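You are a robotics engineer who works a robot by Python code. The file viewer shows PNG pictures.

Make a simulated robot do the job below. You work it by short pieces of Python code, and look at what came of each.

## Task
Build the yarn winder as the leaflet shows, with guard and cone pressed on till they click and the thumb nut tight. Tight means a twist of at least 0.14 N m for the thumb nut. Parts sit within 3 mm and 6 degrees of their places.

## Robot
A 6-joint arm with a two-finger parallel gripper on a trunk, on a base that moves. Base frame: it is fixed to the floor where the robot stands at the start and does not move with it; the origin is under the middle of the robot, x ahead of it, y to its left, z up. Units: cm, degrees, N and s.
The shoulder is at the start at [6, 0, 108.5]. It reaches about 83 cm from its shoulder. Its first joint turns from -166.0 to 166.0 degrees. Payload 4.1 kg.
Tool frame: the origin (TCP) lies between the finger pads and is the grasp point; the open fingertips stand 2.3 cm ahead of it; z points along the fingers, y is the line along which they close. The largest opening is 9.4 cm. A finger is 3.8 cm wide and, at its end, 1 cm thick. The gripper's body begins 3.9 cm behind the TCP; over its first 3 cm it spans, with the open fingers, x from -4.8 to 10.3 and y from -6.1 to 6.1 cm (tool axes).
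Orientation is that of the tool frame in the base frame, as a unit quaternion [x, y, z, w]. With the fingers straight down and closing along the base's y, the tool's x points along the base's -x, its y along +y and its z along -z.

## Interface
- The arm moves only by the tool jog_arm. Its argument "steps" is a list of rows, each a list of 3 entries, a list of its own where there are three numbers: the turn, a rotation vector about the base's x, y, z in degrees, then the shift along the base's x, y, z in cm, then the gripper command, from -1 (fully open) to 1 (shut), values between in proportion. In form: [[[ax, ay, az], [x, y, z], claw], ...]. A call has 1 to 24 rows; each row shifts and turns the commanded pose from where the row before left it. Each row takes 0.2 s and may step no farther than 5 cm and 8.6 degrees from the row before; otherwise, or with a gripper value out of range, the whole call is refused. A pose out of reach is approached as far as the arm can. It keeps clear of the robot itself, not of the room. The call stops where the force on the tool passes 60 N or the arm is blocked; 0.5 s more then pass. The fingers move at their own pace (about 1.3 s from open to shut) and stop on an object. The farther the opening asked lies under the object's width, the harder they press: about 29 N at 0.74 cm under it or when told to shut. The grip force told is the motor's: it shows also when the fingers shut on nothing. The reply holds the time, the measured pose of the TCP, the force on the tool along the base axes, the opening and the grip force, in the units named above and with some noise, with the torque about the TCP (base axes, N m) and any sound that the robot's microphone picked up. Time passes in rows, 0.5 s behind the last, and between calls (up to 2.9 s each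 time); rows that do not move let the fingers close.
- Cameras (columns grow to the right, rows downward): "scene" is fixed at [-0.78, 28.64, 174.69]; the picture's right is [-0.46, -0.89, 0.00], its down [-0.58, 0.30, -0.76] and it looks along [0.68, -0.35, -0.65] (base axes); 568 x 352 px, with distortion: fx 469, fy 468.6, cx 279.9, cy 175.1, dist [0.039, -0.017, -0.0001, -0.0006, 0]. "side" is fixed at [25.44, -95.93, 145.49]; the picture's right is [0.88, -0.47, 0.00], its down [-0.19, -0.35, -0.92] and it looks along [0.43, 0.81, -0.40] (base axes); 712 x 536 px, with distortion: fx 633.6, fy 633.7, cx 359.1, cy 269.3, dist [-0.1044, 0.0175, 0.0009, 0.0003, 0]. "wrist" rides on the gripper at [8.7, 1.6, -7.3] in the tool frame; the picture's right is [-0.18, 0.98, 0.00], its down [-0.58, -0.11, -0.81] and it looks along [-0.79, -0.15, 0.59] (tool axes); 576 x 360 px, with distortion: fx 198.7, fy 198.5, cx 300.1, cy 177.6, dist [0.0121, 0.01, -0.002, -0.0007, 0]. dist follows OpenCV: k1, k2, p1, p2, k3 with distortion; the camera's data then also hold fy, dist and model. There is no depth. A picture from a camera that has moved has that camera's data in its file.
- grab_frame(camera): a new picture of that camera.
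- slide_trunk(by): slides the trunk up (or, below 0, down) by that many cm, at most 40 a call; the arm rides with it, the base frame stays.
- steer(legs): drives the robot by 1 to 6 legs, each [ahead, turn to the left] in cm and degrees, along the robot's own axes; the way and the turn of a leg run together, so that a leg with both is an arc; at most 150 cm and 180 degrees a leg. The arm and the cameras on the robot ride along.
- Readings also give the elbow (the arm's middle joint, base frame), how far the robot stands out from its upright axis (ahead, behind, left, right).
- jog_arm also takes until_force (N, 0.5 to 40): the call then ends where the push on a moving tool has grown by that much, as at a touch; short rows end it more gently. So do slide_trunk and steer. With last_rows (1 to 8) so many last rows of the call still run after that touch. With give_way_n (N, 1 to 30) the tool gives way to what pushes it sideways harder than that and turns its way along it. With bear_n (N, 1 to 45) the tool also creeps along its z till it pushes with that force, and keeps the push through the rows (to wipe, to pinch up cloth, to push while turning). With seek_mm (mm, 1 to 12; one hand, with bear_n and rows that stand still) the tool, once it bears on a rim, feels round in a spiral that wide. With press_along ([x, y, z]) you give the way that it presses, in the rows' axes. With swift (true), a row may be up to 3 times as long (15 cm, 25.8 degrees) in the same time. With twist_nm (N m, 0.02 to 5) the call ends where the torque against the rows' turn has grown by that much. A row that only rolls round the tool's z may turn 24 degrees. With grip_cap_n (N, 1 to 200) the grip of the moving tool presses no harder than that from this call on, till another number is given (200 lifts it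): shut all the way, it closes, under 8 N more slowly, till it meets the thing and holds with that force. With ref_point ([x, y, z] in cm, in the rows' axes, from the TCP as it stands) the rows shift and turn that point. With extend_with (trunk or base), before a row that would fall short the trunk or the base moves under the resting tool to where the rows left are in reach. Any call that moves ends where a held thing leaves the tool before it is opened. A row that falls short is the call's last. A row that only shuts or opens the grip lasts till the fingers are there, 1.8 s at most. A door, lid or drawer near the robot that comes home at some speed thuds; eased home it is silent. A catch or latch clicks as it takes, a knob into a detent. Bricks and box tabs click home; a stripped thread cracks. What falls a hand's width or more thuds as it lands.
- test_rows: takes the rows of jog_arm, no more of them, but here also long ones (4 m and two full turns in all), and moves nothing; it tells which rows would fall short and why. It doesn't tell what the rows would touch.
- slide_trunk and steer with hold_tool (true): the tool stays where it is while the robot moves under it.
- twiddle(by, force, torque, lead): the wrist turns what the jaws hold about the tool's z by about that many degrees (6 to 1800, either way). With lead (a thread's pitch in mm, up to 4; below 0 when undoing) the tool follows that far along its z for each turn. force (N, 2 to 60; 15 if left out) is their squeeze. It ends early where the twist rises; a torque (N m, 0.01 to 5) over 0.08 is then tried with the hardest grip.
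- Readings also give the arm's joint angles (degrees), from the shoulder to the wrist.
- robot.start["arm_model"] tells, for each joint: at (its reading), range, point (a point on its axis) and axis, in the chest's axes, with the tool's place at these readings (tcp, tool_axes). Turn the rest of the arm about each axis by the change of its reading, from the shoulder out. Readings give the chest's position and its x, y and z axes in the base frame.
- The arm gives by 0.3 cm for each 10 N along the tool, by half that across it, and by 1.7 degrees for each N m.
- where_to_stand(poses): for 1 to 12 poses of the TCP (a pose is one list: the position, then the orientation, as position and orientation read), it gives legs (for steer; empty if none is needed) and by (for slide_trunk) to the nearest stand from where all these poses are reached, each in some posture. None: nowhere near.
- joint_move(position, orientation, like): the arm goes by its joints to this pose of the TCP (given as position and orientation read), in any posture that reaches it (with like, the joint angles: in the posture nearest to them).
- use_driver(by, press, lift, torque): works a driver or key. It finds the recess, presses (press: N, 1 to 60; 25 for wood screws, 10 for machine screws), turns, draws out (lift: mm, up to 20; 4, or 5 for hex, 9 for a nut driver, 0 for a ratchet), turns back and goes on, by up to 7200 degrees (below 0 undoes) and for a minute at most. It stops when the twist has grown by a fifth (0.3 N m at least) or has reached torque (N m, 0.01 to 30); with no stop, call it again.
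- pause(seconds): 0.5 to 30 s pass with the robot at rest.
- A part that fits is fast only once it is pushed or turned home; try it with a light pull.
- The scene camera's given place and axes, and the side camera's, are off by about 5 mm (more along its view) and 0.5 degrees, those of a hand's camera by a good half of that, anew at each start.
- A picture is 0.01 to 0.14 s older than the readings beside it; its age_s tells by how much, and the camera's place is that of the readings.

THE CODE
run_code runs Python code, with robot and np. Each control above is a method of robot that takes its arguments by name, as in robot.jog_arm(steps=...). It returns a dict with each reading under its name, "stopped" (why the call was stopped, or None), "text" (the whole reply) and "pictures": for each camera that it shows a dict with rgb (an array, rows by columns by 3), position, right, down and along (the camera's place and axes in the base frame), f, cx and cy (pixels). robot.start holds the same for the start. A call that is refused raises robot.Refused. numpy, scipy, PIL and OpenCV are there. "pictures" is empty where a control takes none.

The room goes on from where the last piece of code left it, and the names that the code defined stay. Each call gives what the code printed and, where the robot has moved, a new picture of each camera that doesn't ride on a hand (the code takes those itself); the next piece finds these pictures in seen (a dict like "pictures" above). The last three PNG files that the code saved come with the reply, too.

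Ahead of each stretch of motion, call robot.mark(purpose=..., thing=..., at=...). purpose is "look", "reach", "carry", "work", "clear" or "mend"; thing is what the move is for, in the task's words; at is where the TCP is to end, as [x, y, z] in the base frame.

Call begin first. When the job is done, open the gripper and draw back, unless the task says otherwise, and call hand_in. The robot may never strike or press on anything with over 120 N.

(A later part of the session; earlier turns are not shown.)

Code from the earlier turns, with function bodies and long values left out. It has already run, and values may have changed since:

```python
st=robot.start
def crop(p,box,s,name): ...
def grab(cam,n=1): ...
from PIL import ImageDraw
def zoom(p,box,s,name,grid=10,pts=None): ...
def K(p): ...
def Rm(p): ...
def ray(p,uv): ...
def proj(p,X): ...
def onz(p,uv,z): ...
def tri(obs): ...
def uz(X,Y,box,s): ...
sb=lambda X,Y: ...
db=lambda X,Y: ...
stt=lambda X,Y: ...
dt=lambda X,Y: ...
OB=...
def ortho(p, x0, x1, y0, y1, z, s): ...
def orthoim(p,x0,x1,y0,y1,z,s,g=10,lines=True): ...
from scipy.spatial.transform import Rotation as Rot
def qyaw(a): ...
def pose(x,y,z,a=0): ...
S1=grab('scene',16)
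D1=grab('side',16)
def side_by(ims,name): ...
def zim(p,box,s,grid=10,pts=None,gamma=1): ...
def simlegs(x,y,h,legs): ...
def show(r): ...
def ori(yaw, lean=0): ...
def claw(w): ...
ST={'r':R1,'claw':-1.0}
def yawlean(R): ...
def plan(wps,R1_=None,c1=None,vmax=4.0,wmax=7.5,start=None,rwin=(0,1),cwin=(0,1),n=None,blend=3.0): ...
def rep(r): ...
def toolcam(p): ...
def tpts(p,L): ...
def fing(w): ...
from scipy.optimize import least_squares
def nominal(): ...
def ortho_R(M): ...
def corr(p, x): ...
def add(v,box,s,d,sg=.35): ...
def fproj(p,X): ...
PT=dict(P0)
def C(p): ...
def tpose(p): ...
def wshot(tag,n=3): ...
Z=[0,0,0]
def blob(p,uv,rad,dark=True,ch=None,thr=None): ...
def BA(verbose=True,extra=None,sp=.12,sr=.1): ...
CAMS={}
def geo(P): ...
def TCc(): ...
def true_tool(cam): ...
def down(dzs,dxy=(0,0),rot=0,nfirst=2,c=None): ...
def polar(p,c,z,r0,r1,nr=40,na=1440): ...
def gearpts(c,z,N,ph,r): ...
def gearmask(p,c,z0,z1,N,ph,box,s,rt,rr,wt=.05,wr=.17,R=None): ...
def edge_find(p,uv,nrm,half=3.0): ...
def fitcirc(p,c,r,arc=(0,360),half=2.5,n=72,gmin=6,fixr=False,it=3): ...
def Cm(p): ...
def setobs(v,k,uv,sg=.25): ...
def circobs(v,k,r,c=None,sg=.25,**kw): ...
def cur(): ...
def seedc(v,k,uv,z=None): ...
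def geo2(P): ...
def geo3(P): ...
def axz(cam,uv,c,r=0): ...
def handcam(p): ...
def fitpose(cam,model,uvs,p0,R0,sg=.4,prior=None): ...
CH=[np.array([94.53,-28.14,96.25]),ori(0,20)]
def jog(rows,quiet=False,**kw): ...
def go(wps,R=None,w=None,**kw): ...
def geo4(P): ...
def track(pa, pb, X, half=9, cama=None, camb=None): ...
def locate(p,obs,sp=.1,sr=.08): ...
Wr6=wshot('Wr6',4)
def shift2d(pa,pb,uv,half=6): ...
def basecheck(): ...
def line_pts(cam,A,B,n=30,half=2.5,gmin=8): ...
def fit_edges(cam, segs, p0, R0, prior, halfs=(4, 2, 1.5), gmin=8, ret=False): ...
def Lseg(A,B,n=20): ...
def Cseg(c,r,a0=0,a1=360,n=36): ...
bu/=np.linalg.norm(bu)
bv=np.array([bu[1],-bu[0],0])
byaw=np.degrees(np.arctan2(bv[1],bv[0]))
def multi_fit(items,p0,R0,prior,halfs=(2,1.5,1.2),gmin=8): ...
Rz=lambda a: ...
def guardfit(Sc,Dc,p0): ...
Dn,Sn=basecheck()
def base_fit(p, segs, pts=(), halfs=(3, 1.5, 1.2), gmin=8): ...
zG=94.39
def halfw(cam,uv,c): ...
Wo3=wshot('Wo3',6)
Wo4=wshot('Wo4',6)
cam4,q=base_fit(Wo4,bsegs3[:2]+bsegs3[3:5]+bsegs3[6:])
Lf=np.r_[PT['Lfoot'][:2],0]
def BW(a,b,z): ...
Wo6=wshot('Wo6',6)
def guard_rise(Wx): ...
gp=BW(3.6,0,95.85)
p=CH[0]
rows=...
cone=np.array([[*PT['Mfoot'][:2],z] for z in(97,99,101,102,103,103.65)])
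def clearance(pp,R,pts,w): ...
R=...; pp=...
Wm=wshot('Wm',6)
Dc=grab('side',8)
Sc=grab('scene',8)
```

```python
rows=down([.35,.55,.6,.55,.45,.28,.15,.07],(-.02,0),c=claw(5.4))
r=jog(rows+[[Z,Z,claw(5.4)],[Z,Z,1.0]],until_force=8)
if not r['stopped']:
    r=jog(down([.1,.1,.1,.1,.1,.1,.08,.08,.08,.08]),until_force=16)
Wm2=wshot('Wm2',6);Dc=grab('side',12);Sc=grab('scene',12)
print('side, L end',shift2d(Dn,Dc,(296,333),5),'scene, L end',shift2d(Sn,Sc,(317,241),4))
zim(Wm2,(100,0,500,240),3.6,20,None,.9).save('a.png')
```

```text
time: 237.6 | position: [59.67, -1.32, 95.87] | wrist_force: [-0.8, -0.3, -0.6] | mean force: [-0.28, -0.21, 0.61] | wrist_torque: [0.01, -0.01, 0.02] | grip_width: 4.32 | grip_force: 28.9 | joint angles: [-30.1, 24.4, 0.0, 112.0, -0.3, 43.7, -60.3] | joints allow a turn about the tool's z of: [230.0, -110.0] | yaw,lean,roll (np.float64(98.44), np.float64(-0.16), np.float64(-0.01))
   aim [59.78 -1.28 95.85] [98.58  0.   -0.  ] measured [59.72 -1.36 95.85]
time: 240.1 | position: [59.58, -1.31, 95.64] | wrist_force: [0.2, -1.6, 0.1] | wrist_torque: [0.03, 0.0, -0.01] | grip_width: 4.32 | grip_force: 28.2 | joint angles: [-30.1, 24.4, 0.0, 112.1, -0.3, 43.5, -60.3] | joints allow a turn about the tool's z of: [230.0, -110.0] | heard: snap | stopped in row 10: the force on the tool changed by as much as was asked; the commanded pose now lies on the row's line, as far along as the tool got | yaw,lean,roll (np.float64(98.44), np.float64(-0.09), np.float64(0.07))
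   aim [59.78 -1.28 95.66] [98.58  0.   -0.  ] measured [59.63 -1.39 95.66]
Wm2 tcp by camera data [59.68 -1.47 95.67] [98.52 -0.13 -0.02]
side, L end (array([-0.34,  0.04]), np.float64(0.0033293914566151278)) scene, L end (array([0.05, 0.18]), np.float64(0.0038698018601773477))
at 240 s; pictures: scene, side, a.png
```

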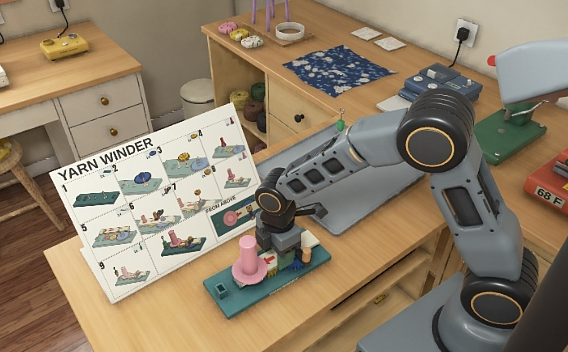

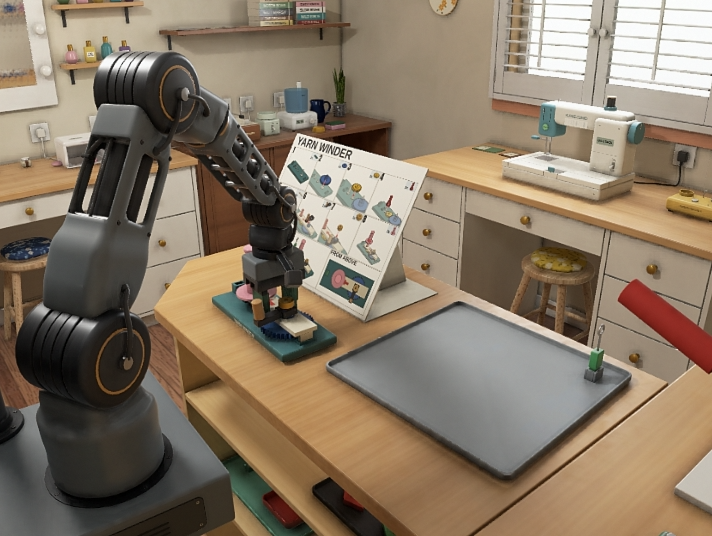

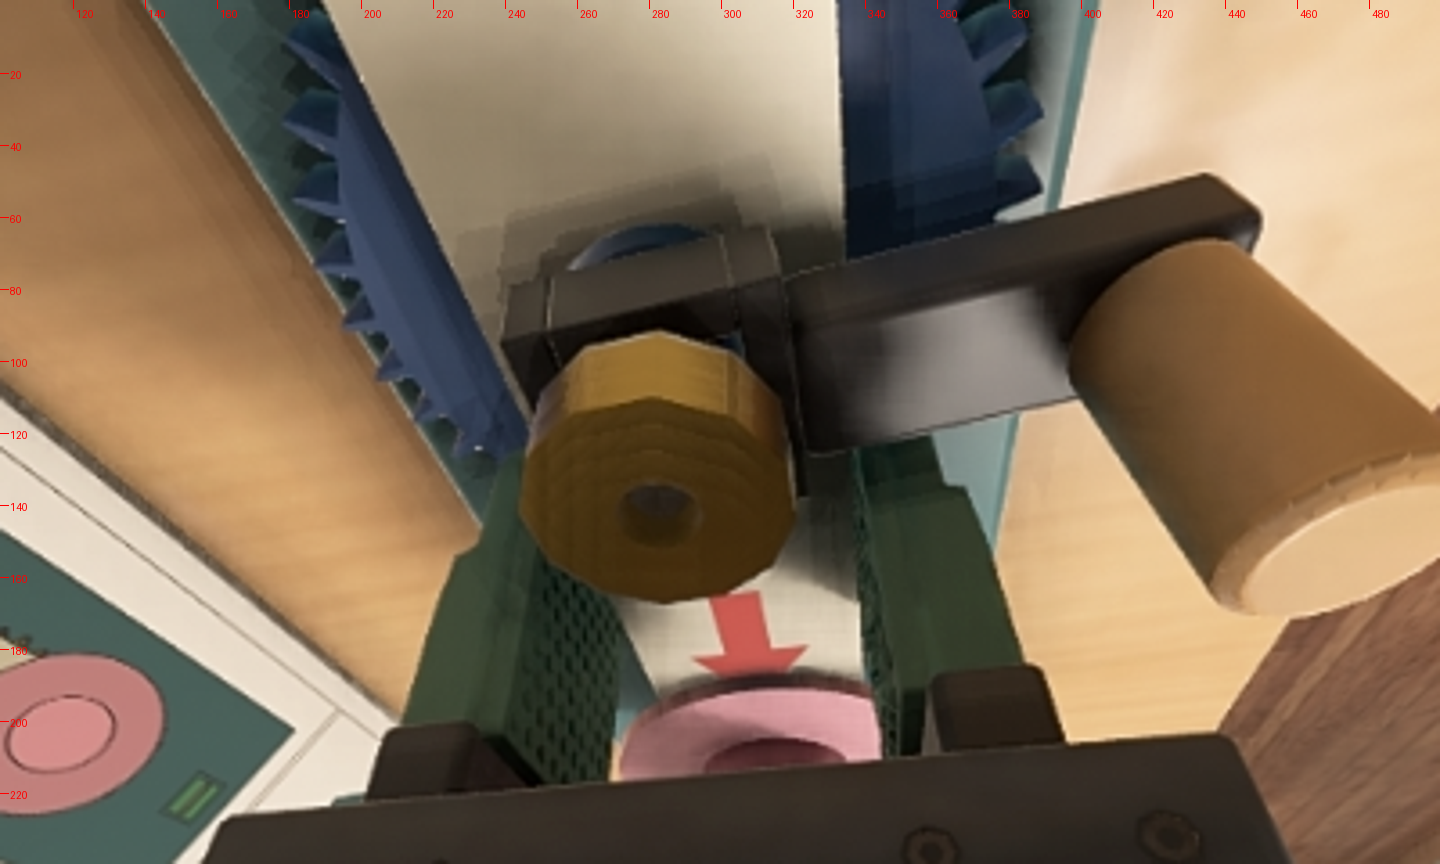

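```python
robot.mark(purpose='work',thing='guard',at=[59.7,-1.35,95.66])
z0=cur()[0][2]
r=jog(down([-.04]*6),until_force=2.2)
print('rise',cur()[0][2]-z0)
Dc=grab('side',12);Sc=grab('scene',12)
print('side, L end',shift2d(Dn,Dc,(296,333),5),'scene, L end',shift2d(Sn,Sc,(317,241),4))
for k in('cNL','cNR'): print(k,'side',shift2d(D1,Dc,OB[k][1]),'scene',shift2d(S1,Sc,OB[k][0]))
```

```text
time: 241.6 | position: [59.58, -1.31, 95.64] | wrist_force: [0.0, -0.4, -0.1] | wrist_torque: [0.03, -0.02, 0.0] | grip_width: 4.32 | grip_force: 28.8 | joint angles: [-30.1, 24.5, 0.0, 112.1, -0.3, 43.5, -60.3] | joints allow a turn about the tool's z of: [230.0, -110.0] | stopped in row 5: the force on the tool changed by as much as was asked; the commanded pose now lies on the row's line, as far along as the tool got | yaw,lean,roll (np.float64(98.44), np.float64(-0.16), np.float64(-0.01))
   aim [59.78 -1.28 95.66] [98.58  0.   -0.  ] measured [59.63 -1.39 95.66]
rise -0.0004876343045907561
side, L end (array([-0.37,  0.01]), np.float64(0.003164483855675383)) scene, L end (array([0.03, 0.17]), np.float64(0.003924723225870562))
cNL side (array([-0.02,  0.01]), np.float64(0.0009126085668191772)) scene (array([-0.07,  0.03]), np.float64(0.0007322241556978358))
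cNR side (array([-0.14, -0.09]), np.float64(0.023379517591738994)) scene (array([-0.02, -0.01]), np.float64(0.009620803758934588))
at 242 s; pictures: scene, side
```

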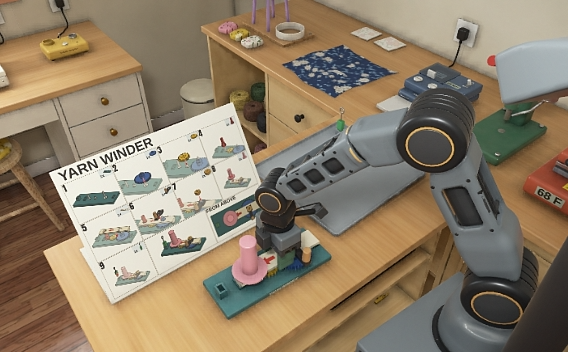

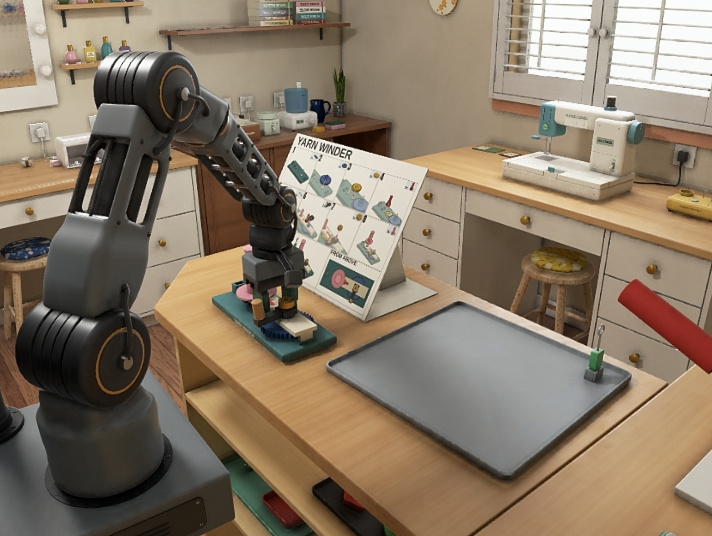

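```python
tc=TCc()
for uv in[uz(108,549,(135,90),4),uz(1230,455,(135,90),4),np.array([273,574])/2-.25,np.array([950,547])/2-.25,np.array([262,600])/2-.25,np.array([965,575])/2-.25,np.array([208,720])/2-.25,np.array([1037,720])/2-.25]:
    d=ray(tc,uv);print(tc['position']+d*(2.5-tc['position'][0])/d[0])
cam=CAMS['Wr']
def boxfit(x):
    c=x[:2];a,L,Wd,zt,zb=x[2:7];e=np.array([np.cos(np.radians(a)),np.sin(np.radians(a))]);n=np.array([-e[1],e[0]])
    Pn=lambda s,t,z:np.r_[c+s*L/2*e+t*Wd/2*n,z]
    return np.array([Pn(-1,1,zt),Pn(-1,-1,zt),Pn(1,1,zt),Pn(1,-1,zt),Pn(-1,1,zb),Pn(1,1,zb),Pn(-1,-1,zb)])
U7=np.array([uz(*xy,(110,80),9) for xy in[(221,613),(122,646),(448,687),(352,720),(250,335),(481,432),(170,378)]])
s=least_squares(lambda x:np.r_[(fproj(cam,boxfit(x))-U7).ravel(),(x[:2]-PT['greentop'][:2])/.03],[96.89,-41.04,13.7,2,1.4,95.47,92.5]);print('block',s.x,np.abs(s.fun).max());GB=s.x
for nm,L,z in(('stand bottom',[(282,98),(556,243),(150,165)],90.5),):
    X=onz(cam,np.array([uz(*xy,(110,80),9) for xy in L]),z);e=X[1]-X[0];e2=X[2]-X[0];print(X,np.linalg.norm(e),np.linalg.norm(e2),np.degrees(np.arctan2(e[1],e[0])),np.degrees(np.arctan2(e2[1],e2[0]))+90,X[0]+e/2+e2/2)
    print('stand top',axz(cam,uz(258,262,(110,80),9),X[0]),axz(cam,uz(541,398,(110,80),9),X[1]))
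print('ring top',axz(cam,uz(205,1178,(110,80),9),PT['ring']),PT['ring'])
side_by([zim(Wo4,(370,35,425,100),12,5,None,.7),zim(Wo3,(360,15,405,75),13,5,None,.7)],'a.png')
```

```text
[ 2.5  -4.71 -3.98]
[ 2.5   4.76 -3.98]
[ 2.5  -4.66 -5.9 ]
[ 2.5   4.72 -5.88]
[ 2.5  -4.65 -6.23]
[ 2.5   4.73 -6.17]
[ 2.5  -4.62 -7.49]
[ 2.5   4.69 -7.35]
block [ 96.89 -41.04  15.1    1.85   1.36  95.5   92.82] 1.1936289967331675
[[ 95.6  -40.56  90.5 ]
 [ 97.89 -39.85  90.5 ]
 [ 96.09 -42.47  90.5 ]] 2.3999576056068226 1.9729079226749846 17.190967718078767 14.405491332565646 [ 96.99 -41.16  90.5 ]
stand top 92.20685664599995 92.29167729622976
ring top 100.11160609124802 [ 96.86 -41.05  99.19]
at 242 s; pictures: a.png
```

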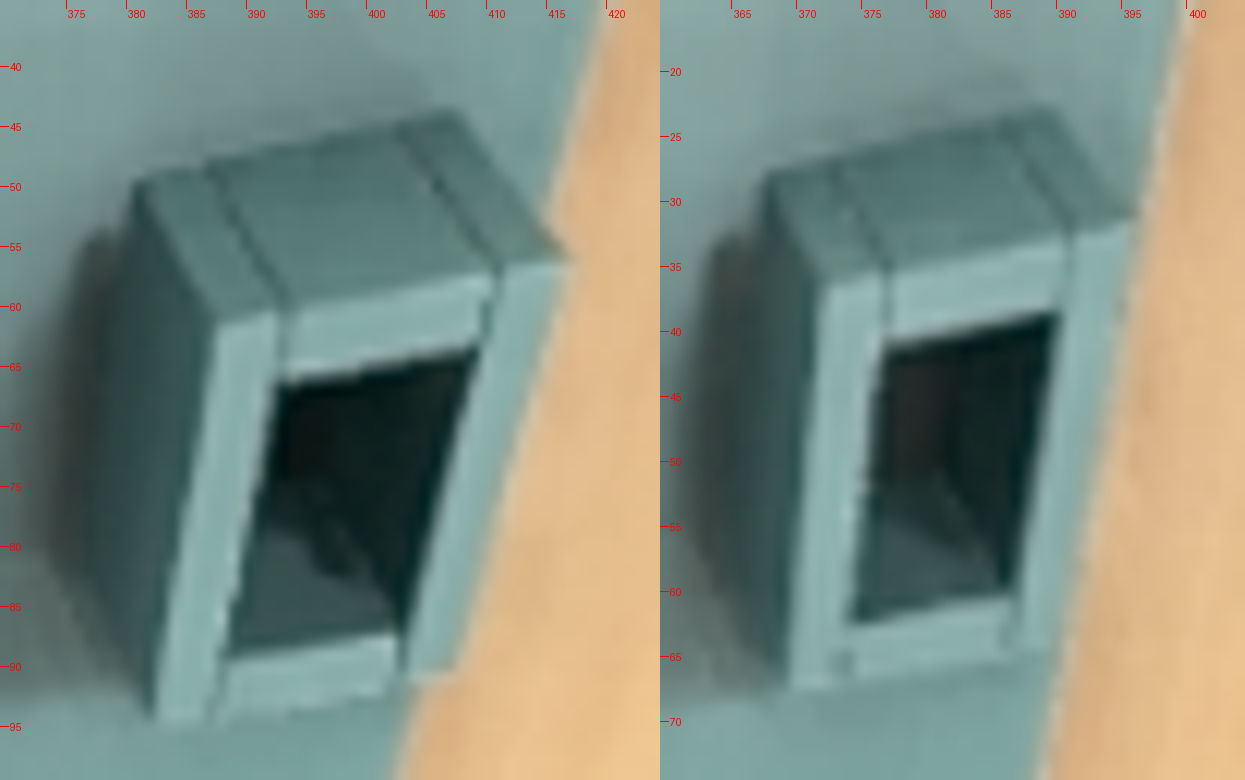

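```python
bs4=[Lseg([-6,2.2,zG],[-1.5,2.2,zG],8),Lseg([2,2.2,zG],[4,2.2,zG],6),Lseg([3,-2.2,zG],[7,-2.2,zG],8),Cseg([0,0,93.05],4.19,90,170,20),Cseg([0,0,92.0],4.19,0,1,1)]
c6=Cm(Wr6)
f=fitcirc(c6,PT['Shub'],1.2,half=3);f2=fitcirc(c6,PT['Lgear'],4.19,arc=[(-60,70),(120,300)],half=3,n=200)
c6=locate(Wr6,[(PT['Shub'],f['uv'],.25),(PT['Lgear'],f2['uv'],.3),(PT['Ltop'],uz(411,681,(60,0),3.6),.5),(PT['gh2'],uz(452,702,(60,0),3.6),.6)])
c3=CAMS['Wo3']
A4=[uz(*xy,(370,35),12) for xy in[(278,383),(482,346),(400,633),(226,661)]]
A3=[uz(xy[0]-660,xy[1],(360,15),13) for xy in[(884,351),(1060,311),(1013,597),(850,627)]]
A6=[uz(*xy,(300,0),8) for xy in[(1003,368),(1247,268),(1172,500),(967,582)]]
SK=[]
for a,b,c_ in zip(A4,A3,A6):
    X,res=tri([(cam4,a),(c3,b),(c6,c_)]);SK.append(X);e=X-Lf;print(round(e@bu,2),round(e@bv,2),round(X[2],2),res)
for z in(93.7,93.8,93.9):
    print(z,[np.round([(onz(c_,np.array(A),z).mean(0)-Lf)@bu,(onz(c_,np.array(A),z).mean(0)-Lf)@bv],2) for c_,A in((cam4,A4),(c3,A3),(c6,A6))])
e=PT['sock']-Lf;print('fixed cams',e@bu,e@bv,PT['sock'][2])
# own kinematics, to watch the wrist along the way
am=st['arm_model']
def FK(q):
    T=np.eye(4)
    for i in range(7):
        ax=np.array(am['axis'][i])
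        if np.linalg.norm(ax)<.5: continue
        Rr=Rot.from_rotvec(ax/np.linalg.norm(ax)*(q[i]-am['at'][i]),degrees=True).as_matrix();p=np.array(am['point'][i])
        A=np.eye(4);A[:3,:3]=Rr;A[:3,3]=p-Rr@p;T=T@A
    Cx=np.array(ST['r']['chest axes']).T if False else np.array([[0.9908,0.1355,0],[-0.1355,0.9908,0],[0,0,1]]).T
    return np.array([20.5,-27.9,108.5])+Cx@(T[:3,:3]@np.array(am['tcp'])+T[:3,3]),Rot.from_matrix(Cx@T[:3,:3]@np.array(am['tool_axes']).T)
def IK(p,R,q0):
    idx=[0,1,3,4,5,6]
    def f(x):
        q=np.zeros(7);q[idx]=x;a,b=FK(q);return np.r_[a-p,(b*R.inv()).as_rotvec(degrees=True)*.3]
    s=least_squares(f,np.array(q0)[idx]);q=np.zeros(7);q[idx]=s.x;return q
print(FK(ST['r']['joint angles'])[0])
for lean in(30,35):
    q=IK(np.array([96.7,-41.1,96.2]),ori(15,lean),[20,55,0,50,20,40,0]);print(lean,q)
    for t_ in np.linspace(0,1,8):
        p=np.array([96.7,-41.1,102])*(1-t_)+np.array([57,13,106])*t_;q=IK(p,ori(15-6.4*t_,lean),q);print('  ',p,q)
    print(IK(np.array([57.4,13,97.5]),ori(8.6,lean),q))
```

```text
located, shift [-0.03 -0.06 -0.02] rot [ 0.   -0.02  0.  ] res [[0.02, 0.02], [-0.1, 0.11], [0.03, -0.38], [-0.04, -0.07]]
17.68 -0.74 93.71 [array([0.45, 0.25]), array([-0.99,  0.03]), array([ 1.32, -0.62])]
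18.74 -0.74 93.73 [array([0.22, 0.13]), array([-0.88,  0.18]), array([ 1.68, -0.76])]
18.76 1.01 93.63 [array([ 0.63, -0.09]), array([-0.98,  0.29]), array([ 1.  , -0.43])]
17.66 0.92 93.74 [array([0.3 , 0.05]), array([-0.87,  0.11]), array([ 1.21, -0.37])]
93.7 [array([18.18,  0.1 ]), array([18.28,  0.12]), array([18.16,  0.12])]
93.8 [array([18.14,  0.04]), array([18.25,  0.07]), array([18.12, -0.01])]
93.9 [array([18.1 , -0.02]), array([18.23,  0.02]), array([18.08, -0.14])]
fixed cams 18.10366359680427 -0.04424983753047914 93.8999926159708
[59.62 -1.35 95.73]
30 [ 22.59  68.29   0.    36.62  18.92  50.06 -38.79]
   [ 96.7 -41.1 102. ] [ 22.59  65.77   0.    31.53  17.19  57.29 -35.87]
   [ 91.03 -33.37 102.57] [ 16.36  44.3    0.    69.75  17.73  39.26 -33.78]
   [ 85.36 -25.64 103.14] [  8.44  32.18   0.    89.36  13.88  29.92 -24.11]
   [ 79.69 -17.91 103.71] [ -1.5   23.35   0.   102.3    3.61  24.43  -5.86]
   [ 74.01 -10.19 104.29] [-13.5   17.4    0.   110.04 -12.53  23.44  20.17]
   [ 68.34  -2.46 104.86] [-26.96  14.73   0.   112.69 -26.61  27.36  45.36]
   [ 62.67   5.27 105.43] [-40.54  15.72   0.   110.18 -33.52  34.57  63.47]
   [ 57.  13. 106.] [-52.85  20.24   0.   102.58 -35.09  43.29  75.07]
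[-52.4   28.94   0.   106.03 -44.9   33.72  87.19]
35 [ 23.18  64.62   0.    45.03  25.63  42.16 -45.24]
   [ 96.7 -41.1 102. ] [ 23.18  60.98   0.    41.92  22.88  48.32 -41.34]
   [ 91.03 -33.37 102.57] [ 16.88  42.48   0.    74.43  24.67  32.77 -40.44]
   [ 85.36 -25.64 103.14] [  8.81  30.77   0.    93.24  20.93  23.21 -31.06]
   [ 79.69 -17.91 103.71] [ -1.41  22.08   0.   105.87   5.97  17.17  -8.21]
   [ 74.01 -10.19 104.29] [-13.82  16.22   0.   113.4  -20.65  16.85  28.27]
   [ 68.34  -2.46 104.86] [-27.74  13.7    0.   115.79 -38.86  22.82  57.6 ]
   [ 62.67   5.27 105.43] [-41.69  14.91   0.   112.95 -44.35  31.81  74.2 ]
   [ 57.  13. 106.] [-54.2   19.67   0.   105.01 -43.86  41.64  83.48]
[-53.73  28.8    0.   108.11 -56.13  33.45  98.5 ]
at 242 s; pictures: none, as the robot has not moved
```

```python
CH[0][:2]=[59.74,-1.32]
robot.mark(purpose='clear',thing='guard',at=[59.7,-1.3,103])
r=jog([[Z,Z,claw(5.6)]],quiet=True)
yc=np.array([96.89,-41.04]);yy=15.0;yu=np.array([np.cos(np.radians(yy)),np.sin(np.radians(yy))])
robot.mark(purpose='reach',thing='yarn guide',at=[96.89,-41.04,96.3])
p=CH[0]
rows=go([[p[0],p[1],105.5],[75,-24,106.5],[*(yc-2.5*yu),103.5],[*(yc-.2*yu),99.8]],ori(yy,32),4.0,vmax=4.2,wmax=8.0,rwin=(.24,.95),cwin=(.35,.7),blend=3.5)
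rows+=[[Z,[*(.12*yu),-.35],claw(4)],[Z,[*(.08*yu),-.15],claw(4)]]
print(len(rows),robot.test_rows(steps=rows)['text'])
pp,R=CH[0].copy(),CH[1];q=ST['r']['joint angles']
for a,s,c in rows:
    pp=pp+s;R=Rot.from_rotvec(a,degrees=True)*R;q=IK(pp,R,q);print(pp,np.array(yawlean(R)),clearance(pp,R,cone,(1-c)*4.7),q)
```

```text
23 every row is in reach
[59.74 -1.32 96.05] [98.58  0.   -0.  ] [4.4  4.34 0.8  8.2 ] [-29.94  24.22   0.   111.83   0.01  43.95 -60.85]
[59.74 -1.32 97.25] [98.58  0.   -0.  ] [4.4  4.34 0.8  8.2 ] [-29.94  22.83   0.   111.44   0.01  45.73 -60.85]
[59.74 -1.32 99.25] [98.58  0.   -0.  ] [4.4  4.34 0.8  8.25] [-29.94  20.64   0.   110.64   0.01  48.73 -60.85]
[ 59.74  -1.32 102.04] [98.58  0.   -0.  ] [4.4  4.35 2.43 9.  ] [-29.94  17.84   0.   109.15   0.01  53.01 -60.86]
[ 60.57  -2.55 105.12] [98.58  0.   -0.  ] [ 5.39  5.82  5.78 11.7 ] [-27.93  15.04   0.   107.18   0.01  57.78 -62.87]
[ 62.84  -5.93 105.7 ] [97.26  0.43  0.37] [ 8.66  9.97  8.33 15.11] [-22.26  14.43   0.   106.92   0.3   58.14 -67.37]
[ 65.18  -9.41 105.86] [93.05  1.84  1.49] [12.03 14.38 11.13 18.37] [-16.25  14.33   0.   106.8    1.42  56.83 -69.8 ]
[ 67.52 -12.88 106.01] [86.66  4.11  2.97] [15.45 18.88 14.16 21.68] [-10.16  14.58   0.   106.28   3.37  54.93 -70.65]
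[ 69.86 -16.36 106.16] [80.1   6.58  4.2 ] [19.15 23.36 17.64 25.06] [ -4.3   15.53   0.   104.86   5.66  53.39 -71.38]
[ 72.19 -19.83 106.32] [73.47  9.17  5.14] [23.05 27.83 21.41 28.49] [  1.23  17.17   0.   102.54   8.16  52.25 -71.88]
[ 74.63 -23.23 106.39] [66.81 11.86  5.76] [27.09 32.28 25.34 31.9 ] [  6.28  19.64   0.    99.18  10.75  51.45 -71.89]
[ 77.5  -26.27 106.11] [60.11 14.61  6.07] [31.16 36.64 29.26 35.08] [ 10.4   23.6    0.    94.23  13.24  50.78 -70.87]
[ 80.58 -29.07 105.64] [53.4  17.38  6.05] [35.3  40.93 33.26 38.18] [ 13.74  28.43   0.    88.09  15.5   50.35 -68.84]
[ 83.66 -31.87 105.17] [46.71 20.14  5.72] [39.57 45.2  37.44 41.39] [ 16.65  33.68   0.    81.01  17.44  50.36 -66.01]
[ 86.74 -34.67 104.69] [40.04 22.83  5.07] [43.83 49.41 41.77 44.7 ] [ 19.16  39.43   0.    72.77  18.97  50.89 -62.3 ]
[ 89.81 -37.45 104.22] [33.42 25.43  4.12] [47.9  53.5  45.9  48.07] [ 21.33  45.9    0.    62.98  19.94  52.09 -57.6 ]
[ 92.46 -39.83 103.78] [26.85 27.91  2.9 ] [51.01 56.58 48.87 50.78] [ 22.93  52.25   0.    52.99  20.39  53.35 -51.89]
[ 94.59 -41.15 102.65] [20.47 30.18  1.44] [53.   58.44 50.47 51.49] [ 23.52  57.88   0.    45.18  20.49  52.89 -45.56]
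[ 95.87 -41.3  101.15] [16.29 31.58  0.36] [53.72 59.01 50.83 51.2 ] [ 23.24  61.38   0.    41.62  20.39  51.07 -41.09]
[ 96.49 -41.15 100.14] [15. 32.  0.] [53.92 59.16 50.88 51.05] [ 22.92  63.45   0.    39.58  20.21  50.38 -39.42]
[ 96.7  -41.09  99.8 ] [15. 32.  0.] [54.   59.23 50.94 51.09] [ 22.82  64.36   0.    38.44  20.1   50.56 -39.2 ]
[ 96.81 -41.06  99.45] [15. 32.  0.] [54.05 59.27 50.96 51.11] [ 22.77  64.98   0.    37.89  20.09  50.49 -39.16]
[ 96.89 -41.04  99.3 ] [15. 32.  0.] [54.08 59.3  50.98 51.13] [ 22.73  65.35   0.    37.44  20.05  50.55 -39.09]
at 242 s; pictures: scene, side
```

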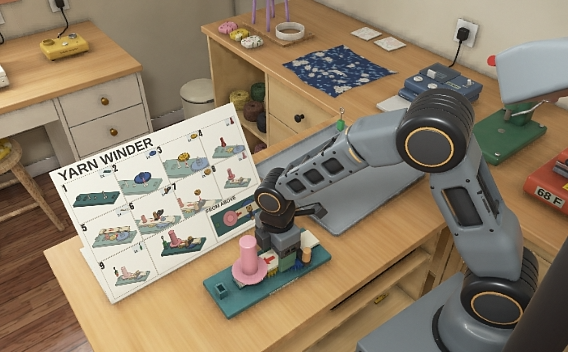

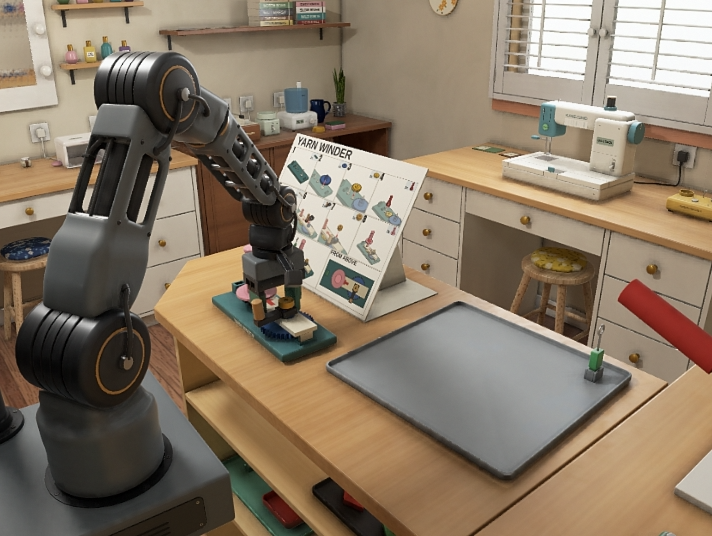

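```python
print(len(rows)); 
for r_ in rows: print(np.round(r_[0],2),np.round(r_[1],2),round(r_[2],2))
print(CH[0], CH[1].as_quat())
print(cur())
```

```text
23
[ 0. -0. -0.] [0.  0.  0.4] -0.19
[ 0. -0. -0.] [0.  0.  1.2] -0.19
[ 0. -0. -0.] [0. 0. 2.] -0.19
[ 0. -0. -0.] [ 0.   -0.    2.79] -0.19
[ 0. -0. -0.] [ 0.83 -1.23  3.08] -0.19
[ 0.48 -0.31 -1.32] [ 2.28 -3.39  0.58] -0.19
[ 1.51 -0.99 -4.18] [ 2.34 -3.47  0.15] -0.19
[ 2.27 -1.48 -6.3 ] [ 2.34 -3.47  0.15] -0.16
[ 2.31 -1.51 -6.41] [ 2.34 -3.47  0.15] -0.12
[ 2.31 -1.51 -6.41] [ 2.34 -3.47  0.15] -0.07
[ 2.31 -1.51 -6.41] [ 2.44 -3.4   0.08] -0.02
[ 2.31 -1.51 -6.41] [ 2.87 -3.04 -0.28] 0.02
[ 2.31 -1.51 -6.41] [ 3.08 -2.8  -0.47] 0.07
[ 2.31 -1.51 -6.41] [ 3.08 -2.8  -0.47] 0.12
[ 2.31 -1.51 -6.41] [ 3.08 -2.8  -0.47] 0.15
[ 2.31 -1.51 -6.41] [ 3.06 -2.78 -0.47] 0.15
[ 2.31 -1.51 -6.41] [ 2.65 -2.38 -0.44] 0.15
[ 2.27 -1.48 -6.29] [ 2.14 -1.32 -1.13] 0.15
[ 1.5  -0.98 -4.16] [ 1.28 -0.15 -1.5 ] 0.15
[ 0.47 -0.3  -1.29] [ 0.62  0.15 -1.01] 0.15
[ 0. -0. -0.] [ 0.2   0.05 -0.34] 0.15
[0 0 0] [ 0.12  0.03 -0.35] 0.15
[0 0 0] [ 0.08  0.02 -0.15] 0.15
[59.74 -1.32 95.66] [-0.76  0.65  0.   -0.  ]
(array([59.81, -1.27, 95.79]), Rotation.from_matrix(array([[ 0.15, -0.99,  0.  ],
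                            [-0.99, -0.15, -0.  ],
                            [ 0.  , -0.  , -1.  ]])))
at 242 s; pictures: none, as the robot has not moved
```

```python
robot.mark(purpose='reach',thing='yarn guide',at=[96.89,-41.04,96.3])
r=jog(rows)
p=wshot('yg_hover')
zim(p,(0,0,576,360),2,grid=50).save('a.png')
print(r['text'])
```

```text
time: 247.3 | position: [96.92, -40.95, 99.27] | wrist_force: [-0.1, 0.4, 0.5] | wrist_torque: [0.0, -0.01, -0.01] | grip_width: 4.01 | grip_force: 0.0 | joint angles: [22.6, 65.2, 0.0, 37.5, 19.5, 50.9, -38.6] | joints allow a turn about the tool's z of: [210.0, -130.0] | yaw,lean,roll (np.float64(14.84), np.float64(31.73), np.float64(-0.08))
   aim [ 96.89 -41.04  99.3 ] [15. 32.  0.] measured [ 96.91 -40.94  99.26]
yg_hover tcp by camera data [ 96.9  -40.93  99.25] [15.03 31.62 -0.06]
time: 247.3
position: [96.92, -40.95, 99.27]
orientation: [-0.124, 0.954, 0.036, 0.271]
wrist_force: [-0.1, 0.4, 0.5]
wrist_torque: [0.0, -0.01, -0.01]
grip_width: 4.01
grip_force: 0.0
joint angles: [22.6, 65.2, 0.0, 37.5, 19.5, 50.9, -38.6]
elbow: [55.42, -34.47, 118.21]
joints allow a turn about the tool's z of: [210.0, -130.0]
trunk travel left (down, up): [-51.5, 7.5]
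robot x, y, heading: [20.48, -27.78, 7.7]
stands out: [76.9, 25.8, 27.0, 29.9]
chest position: [20.7, -27.88, 108.31]
chest axes: [[0.9908, 0.1355, 0.0], [-0.1355, 0.9908, 0.0], [0.0, 0.0, 1.0]]
at 247 s; pictures: scene, side, a.png
```

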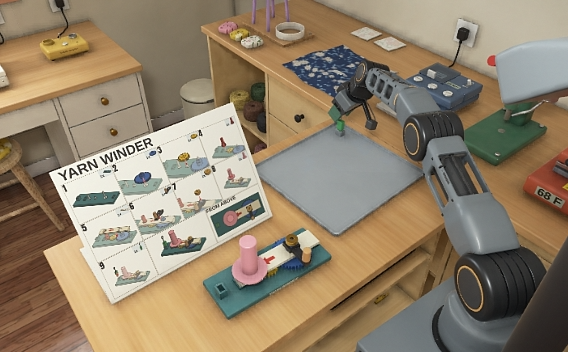

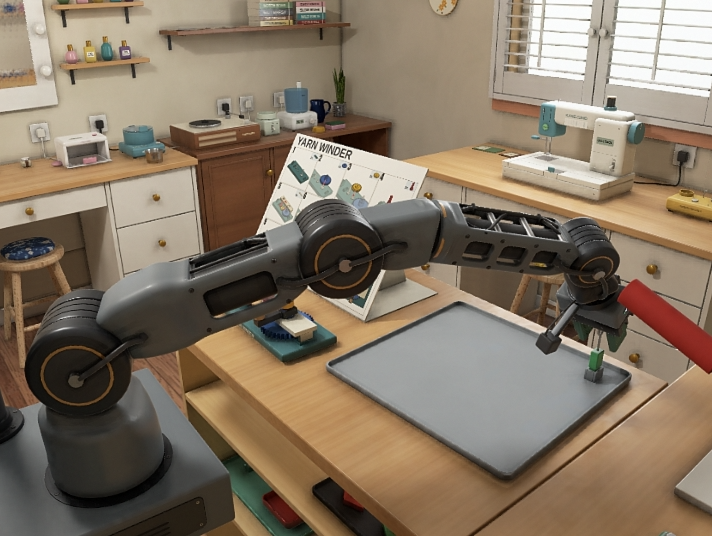

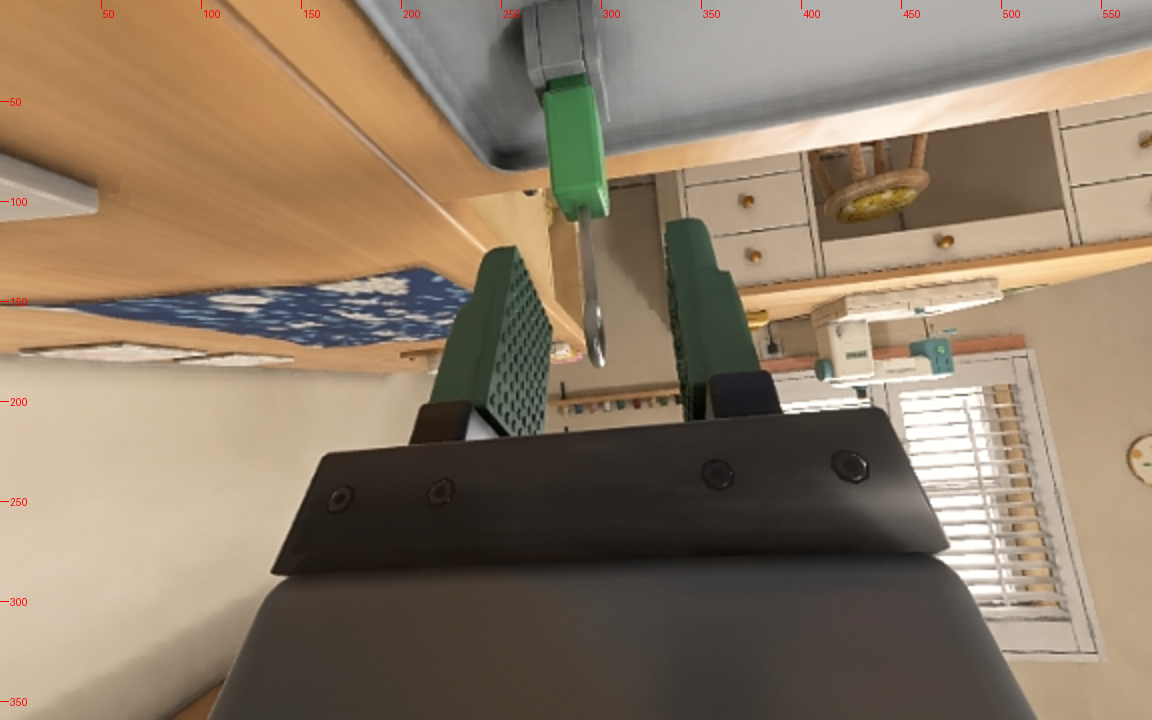

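```python
def boxpts(c,yaw,L,W,z0,z1):
    u=np.array([np.cos(np.radians(yaw)),np.sin(np.radians(yaw)),0]);v=np.array([-u[1],u[0],0])
    return np.array([[c[0],c[1],z]+a*L/2*u+b*W/2*v for z in (z0,z1) for a,b in ((-1,-1),(1,-1),(1,1),(-1,1))])
def drawbox(im,cam,P,box,s,col=(255,0,255)):
    d=ImageDraw.Draw(im);uv=proj(cam,P);XY=(uv+.5-np.array(box[:2]))*s
    for a,b in [(0,1),(1,2),(2,3),(3,0),(4,5),(5,6),(6,7),(7,4),(0,4),(1,5),(2,6),(3,7)]:
        d.line([tuple(XY[a]),tuple(XY[b])],fill=col)
cam=Cm(p)
box=(235,0,345,195);s=6
i1=zim(p,box,s);i2=zim(p,box,s)
drawbox(i2,cam,boxpts((96.89,-41.04),15,1.85,1.36,92.82,95.5),box,s)
Dh=grab('side',4)
box2=(560,300,640,400);i3=zim(Dh,box2,8)
drawbox(i3,CAMS['D'],boxpts((96.89,-41.04),15,1.85,1.36,92.82,95.5),box2,8)
side_by([i1,i2,i3],'a.png')
print(cam['position'])
```

```text
[ 86.07 -42.26 100.65]
at 247 s; pictures: a.png
```

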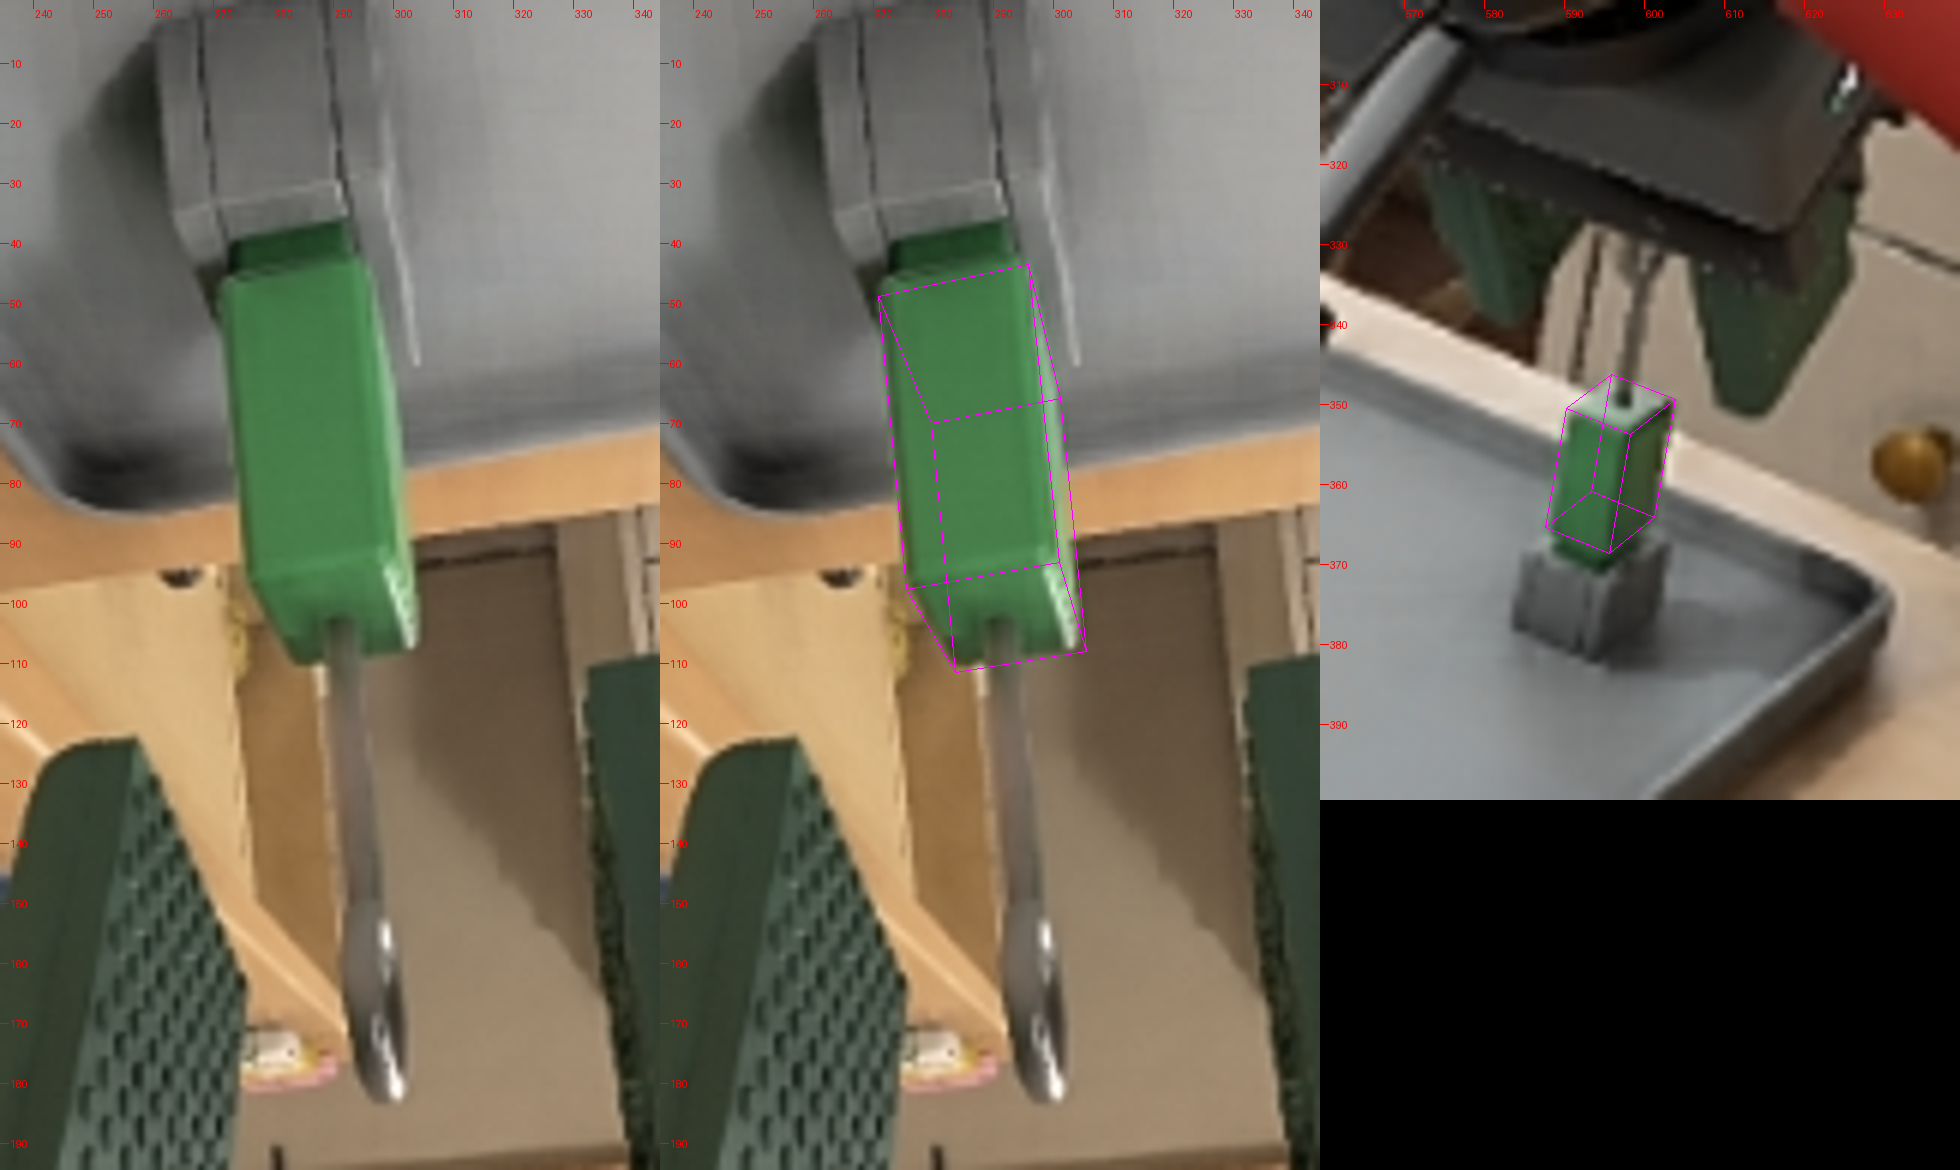

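```python
X,res=tri([(cam,np.array([291.3,103.3])),(CAMS['D'],np.array([597.4,349.7]))]);print(X,res)
# yaw from horizontal edges
for name,a,b,z in [('stand front',(165+10,210),(385,176),92.25),('stand inner',(232,240),(345,219),92.25),('block top front',(255,575),(385,553),95.5),('block top back',(298,665),(416,646),95.5),('block bottom',(225,283),(362,255),92.82)]:
    A=onz(cam,uz(*a,box,6),z);B=onz(cam,uz(*b,box,6),z);d=B-A
    print(name,A,B,np.round(np.linalg.norm(d),2),np.degrees(np.arctan2(d[1],d[0]))-90)
for name,a,b,z in [('left top edge',(250,580),(298,665),95.5),('right top edge',(390,556),(417,646),95.5)]:
    A=onz(cam,uz(*a,box,6),z);B=onz(cam,uz(*b,box,6),z);d=B-A
    print(name,A,B,np.round(np.linalg.norm(d),2),np.degrees(np.arctan2(d[1],d[0])))
# ring top
for uvv in [(299,183),(296,165),(294,150)]:
    print(axz(cam,uvv,X), ray(cam,np.array(uvv,float)))
```

```text
[ 96.92 -41.05  95.52] [array([0.19, 0.54]), array([-0.03,  0.19])]
stand front [ 95.9  -42.25  92.25] [ 95.55 -40.45  92.25] 1.83 10.991279501175967
stand inner [ 96.23 -41.77  92.25] [ 96.   -40.76  92.25] 1.03 12.801933743216225
block top front [ 95.94 -41.86  95.5 ] [ 95.66 -40.77  95.5 ] 1.13 14.377455847440146
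block top back [ 97.77 -41.44  95.5 ] [ 97.46 -40.27  95.5 ] 1.21 14.70443084140146
block bottom [ 96.01 -41.87  92.82] [ 95.71 -40.69  92.82] 1.22 14.39245558740916
left top edge [ 96.02 -41.9   95.5 ] [ 97.77 -41.44  95.5 ] 1.81 14.805395569013402
right top edge [ 95.71 -40.72  95.5 ] [ 97.47 -40.26  95.5 ] 1.82 14.627652472682646
100.03255574111107 [ 0.99  0.11 -0.06]
99.02156090056 [ 0.98  0.1  -0.15]
98.17123468733661 [ 0.97  0.1  -0.22]
at 247 s; pictures: none, as the robot has not moved
```

```python
robot.mark(purpose='reach',thing='yarn guide',at=[96.63,-41.12,96.15])
rows=[[[0,0,-.2],[-.14,-.08,-.6],claw(3.4)],[[0,0,-.1],[-.12,-.07,-1.1],claw(2.8)],[Z,[0,0,-.9],claw(2.4)],[Z,[0,0,-.4],claw(2.2)],[Z,[0,0,-.12],claw(2.0)],[Z,Z,1.0],[Z,Z,1.0]]
r=jog(rows,grip_cap_n=200)
print(r['text'])
p=wshot('yg_grasp')
cam=Cm(p)
box=(215,40,385,300);s=4
i1=zim(p,box,s);i2=zim(p,box,s)
drawbox(i2,cam,boxpts((96.82,-41.07),14.6,1.85,1.36,92.82,95.5),box,s)
Dg=grab('side',4)
box2=(560,300,640,400);i3=zim(Dg,box2,8)
side_by([i1,i2,i3],'a.png')
```

```text
time: 249.4 | position: [96.74, -40.98, 96.07] | wrist_force: [-0.8, -0.4, 0.3] | mean force: [0.48, -0.62, -0.46] | wrist_torque: [-0.02, -0.01, -0.04] | grip_width: 1.31 | grip_force: 29.1 | joint angles: [22.8, 66.3, 0.0, 40.9, 21.0, 46.5, -40.5] | joints allow a turn about the tool's z of: [210.0, -130.0] | yaw,lean,roll (np.float64(14.62), np.float64(31.74), np.float64(-0.14))
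   aim [ 96.63 -41.19  96.18] [14.7 32.   0. ] measured [ 96.68 -41.04  96.09]
time: 249.4
position: [96.74, -40.98, 96.07]
orientation: [-0.122, 0.954, 0.036, 0.271]
wrist_force: [-0.8, -0.4, 0.3]
mean force: [0.48, -0.62, -0.46]
wrist_torque: [-0.02, -0.01, -0.04]
grip_width: 1.31
grip_force: 29.1
joint angles: [22.8, 66.3, 0.0, 40.9, 21.0, 46.5, -40.5]
elbow: [55.88, -34.98, 117.75]
joints allow a turn about the tool's z of: [210.0, -130.0]
trunk travel left (down, up): [-51.5, 7.5]
robot x, y, heading: [20.48, -27.78, 7.7]
stands out: [76.5, 25.8, 27.0, 30.0]
chest position: [20.7, -27.88, 108.31]
chest axes: [[0.9908, 0.1355, 0.0], [-0.1355, 0.9908, 0.0], [0.0, 0.0, 1.0]]
yg_grasp tcp by camera data [ 96.63 -41.1   96.1 ] [14.61 31.71 -0.2 ]
at 249 s; pictures: scene, side, a.png
```

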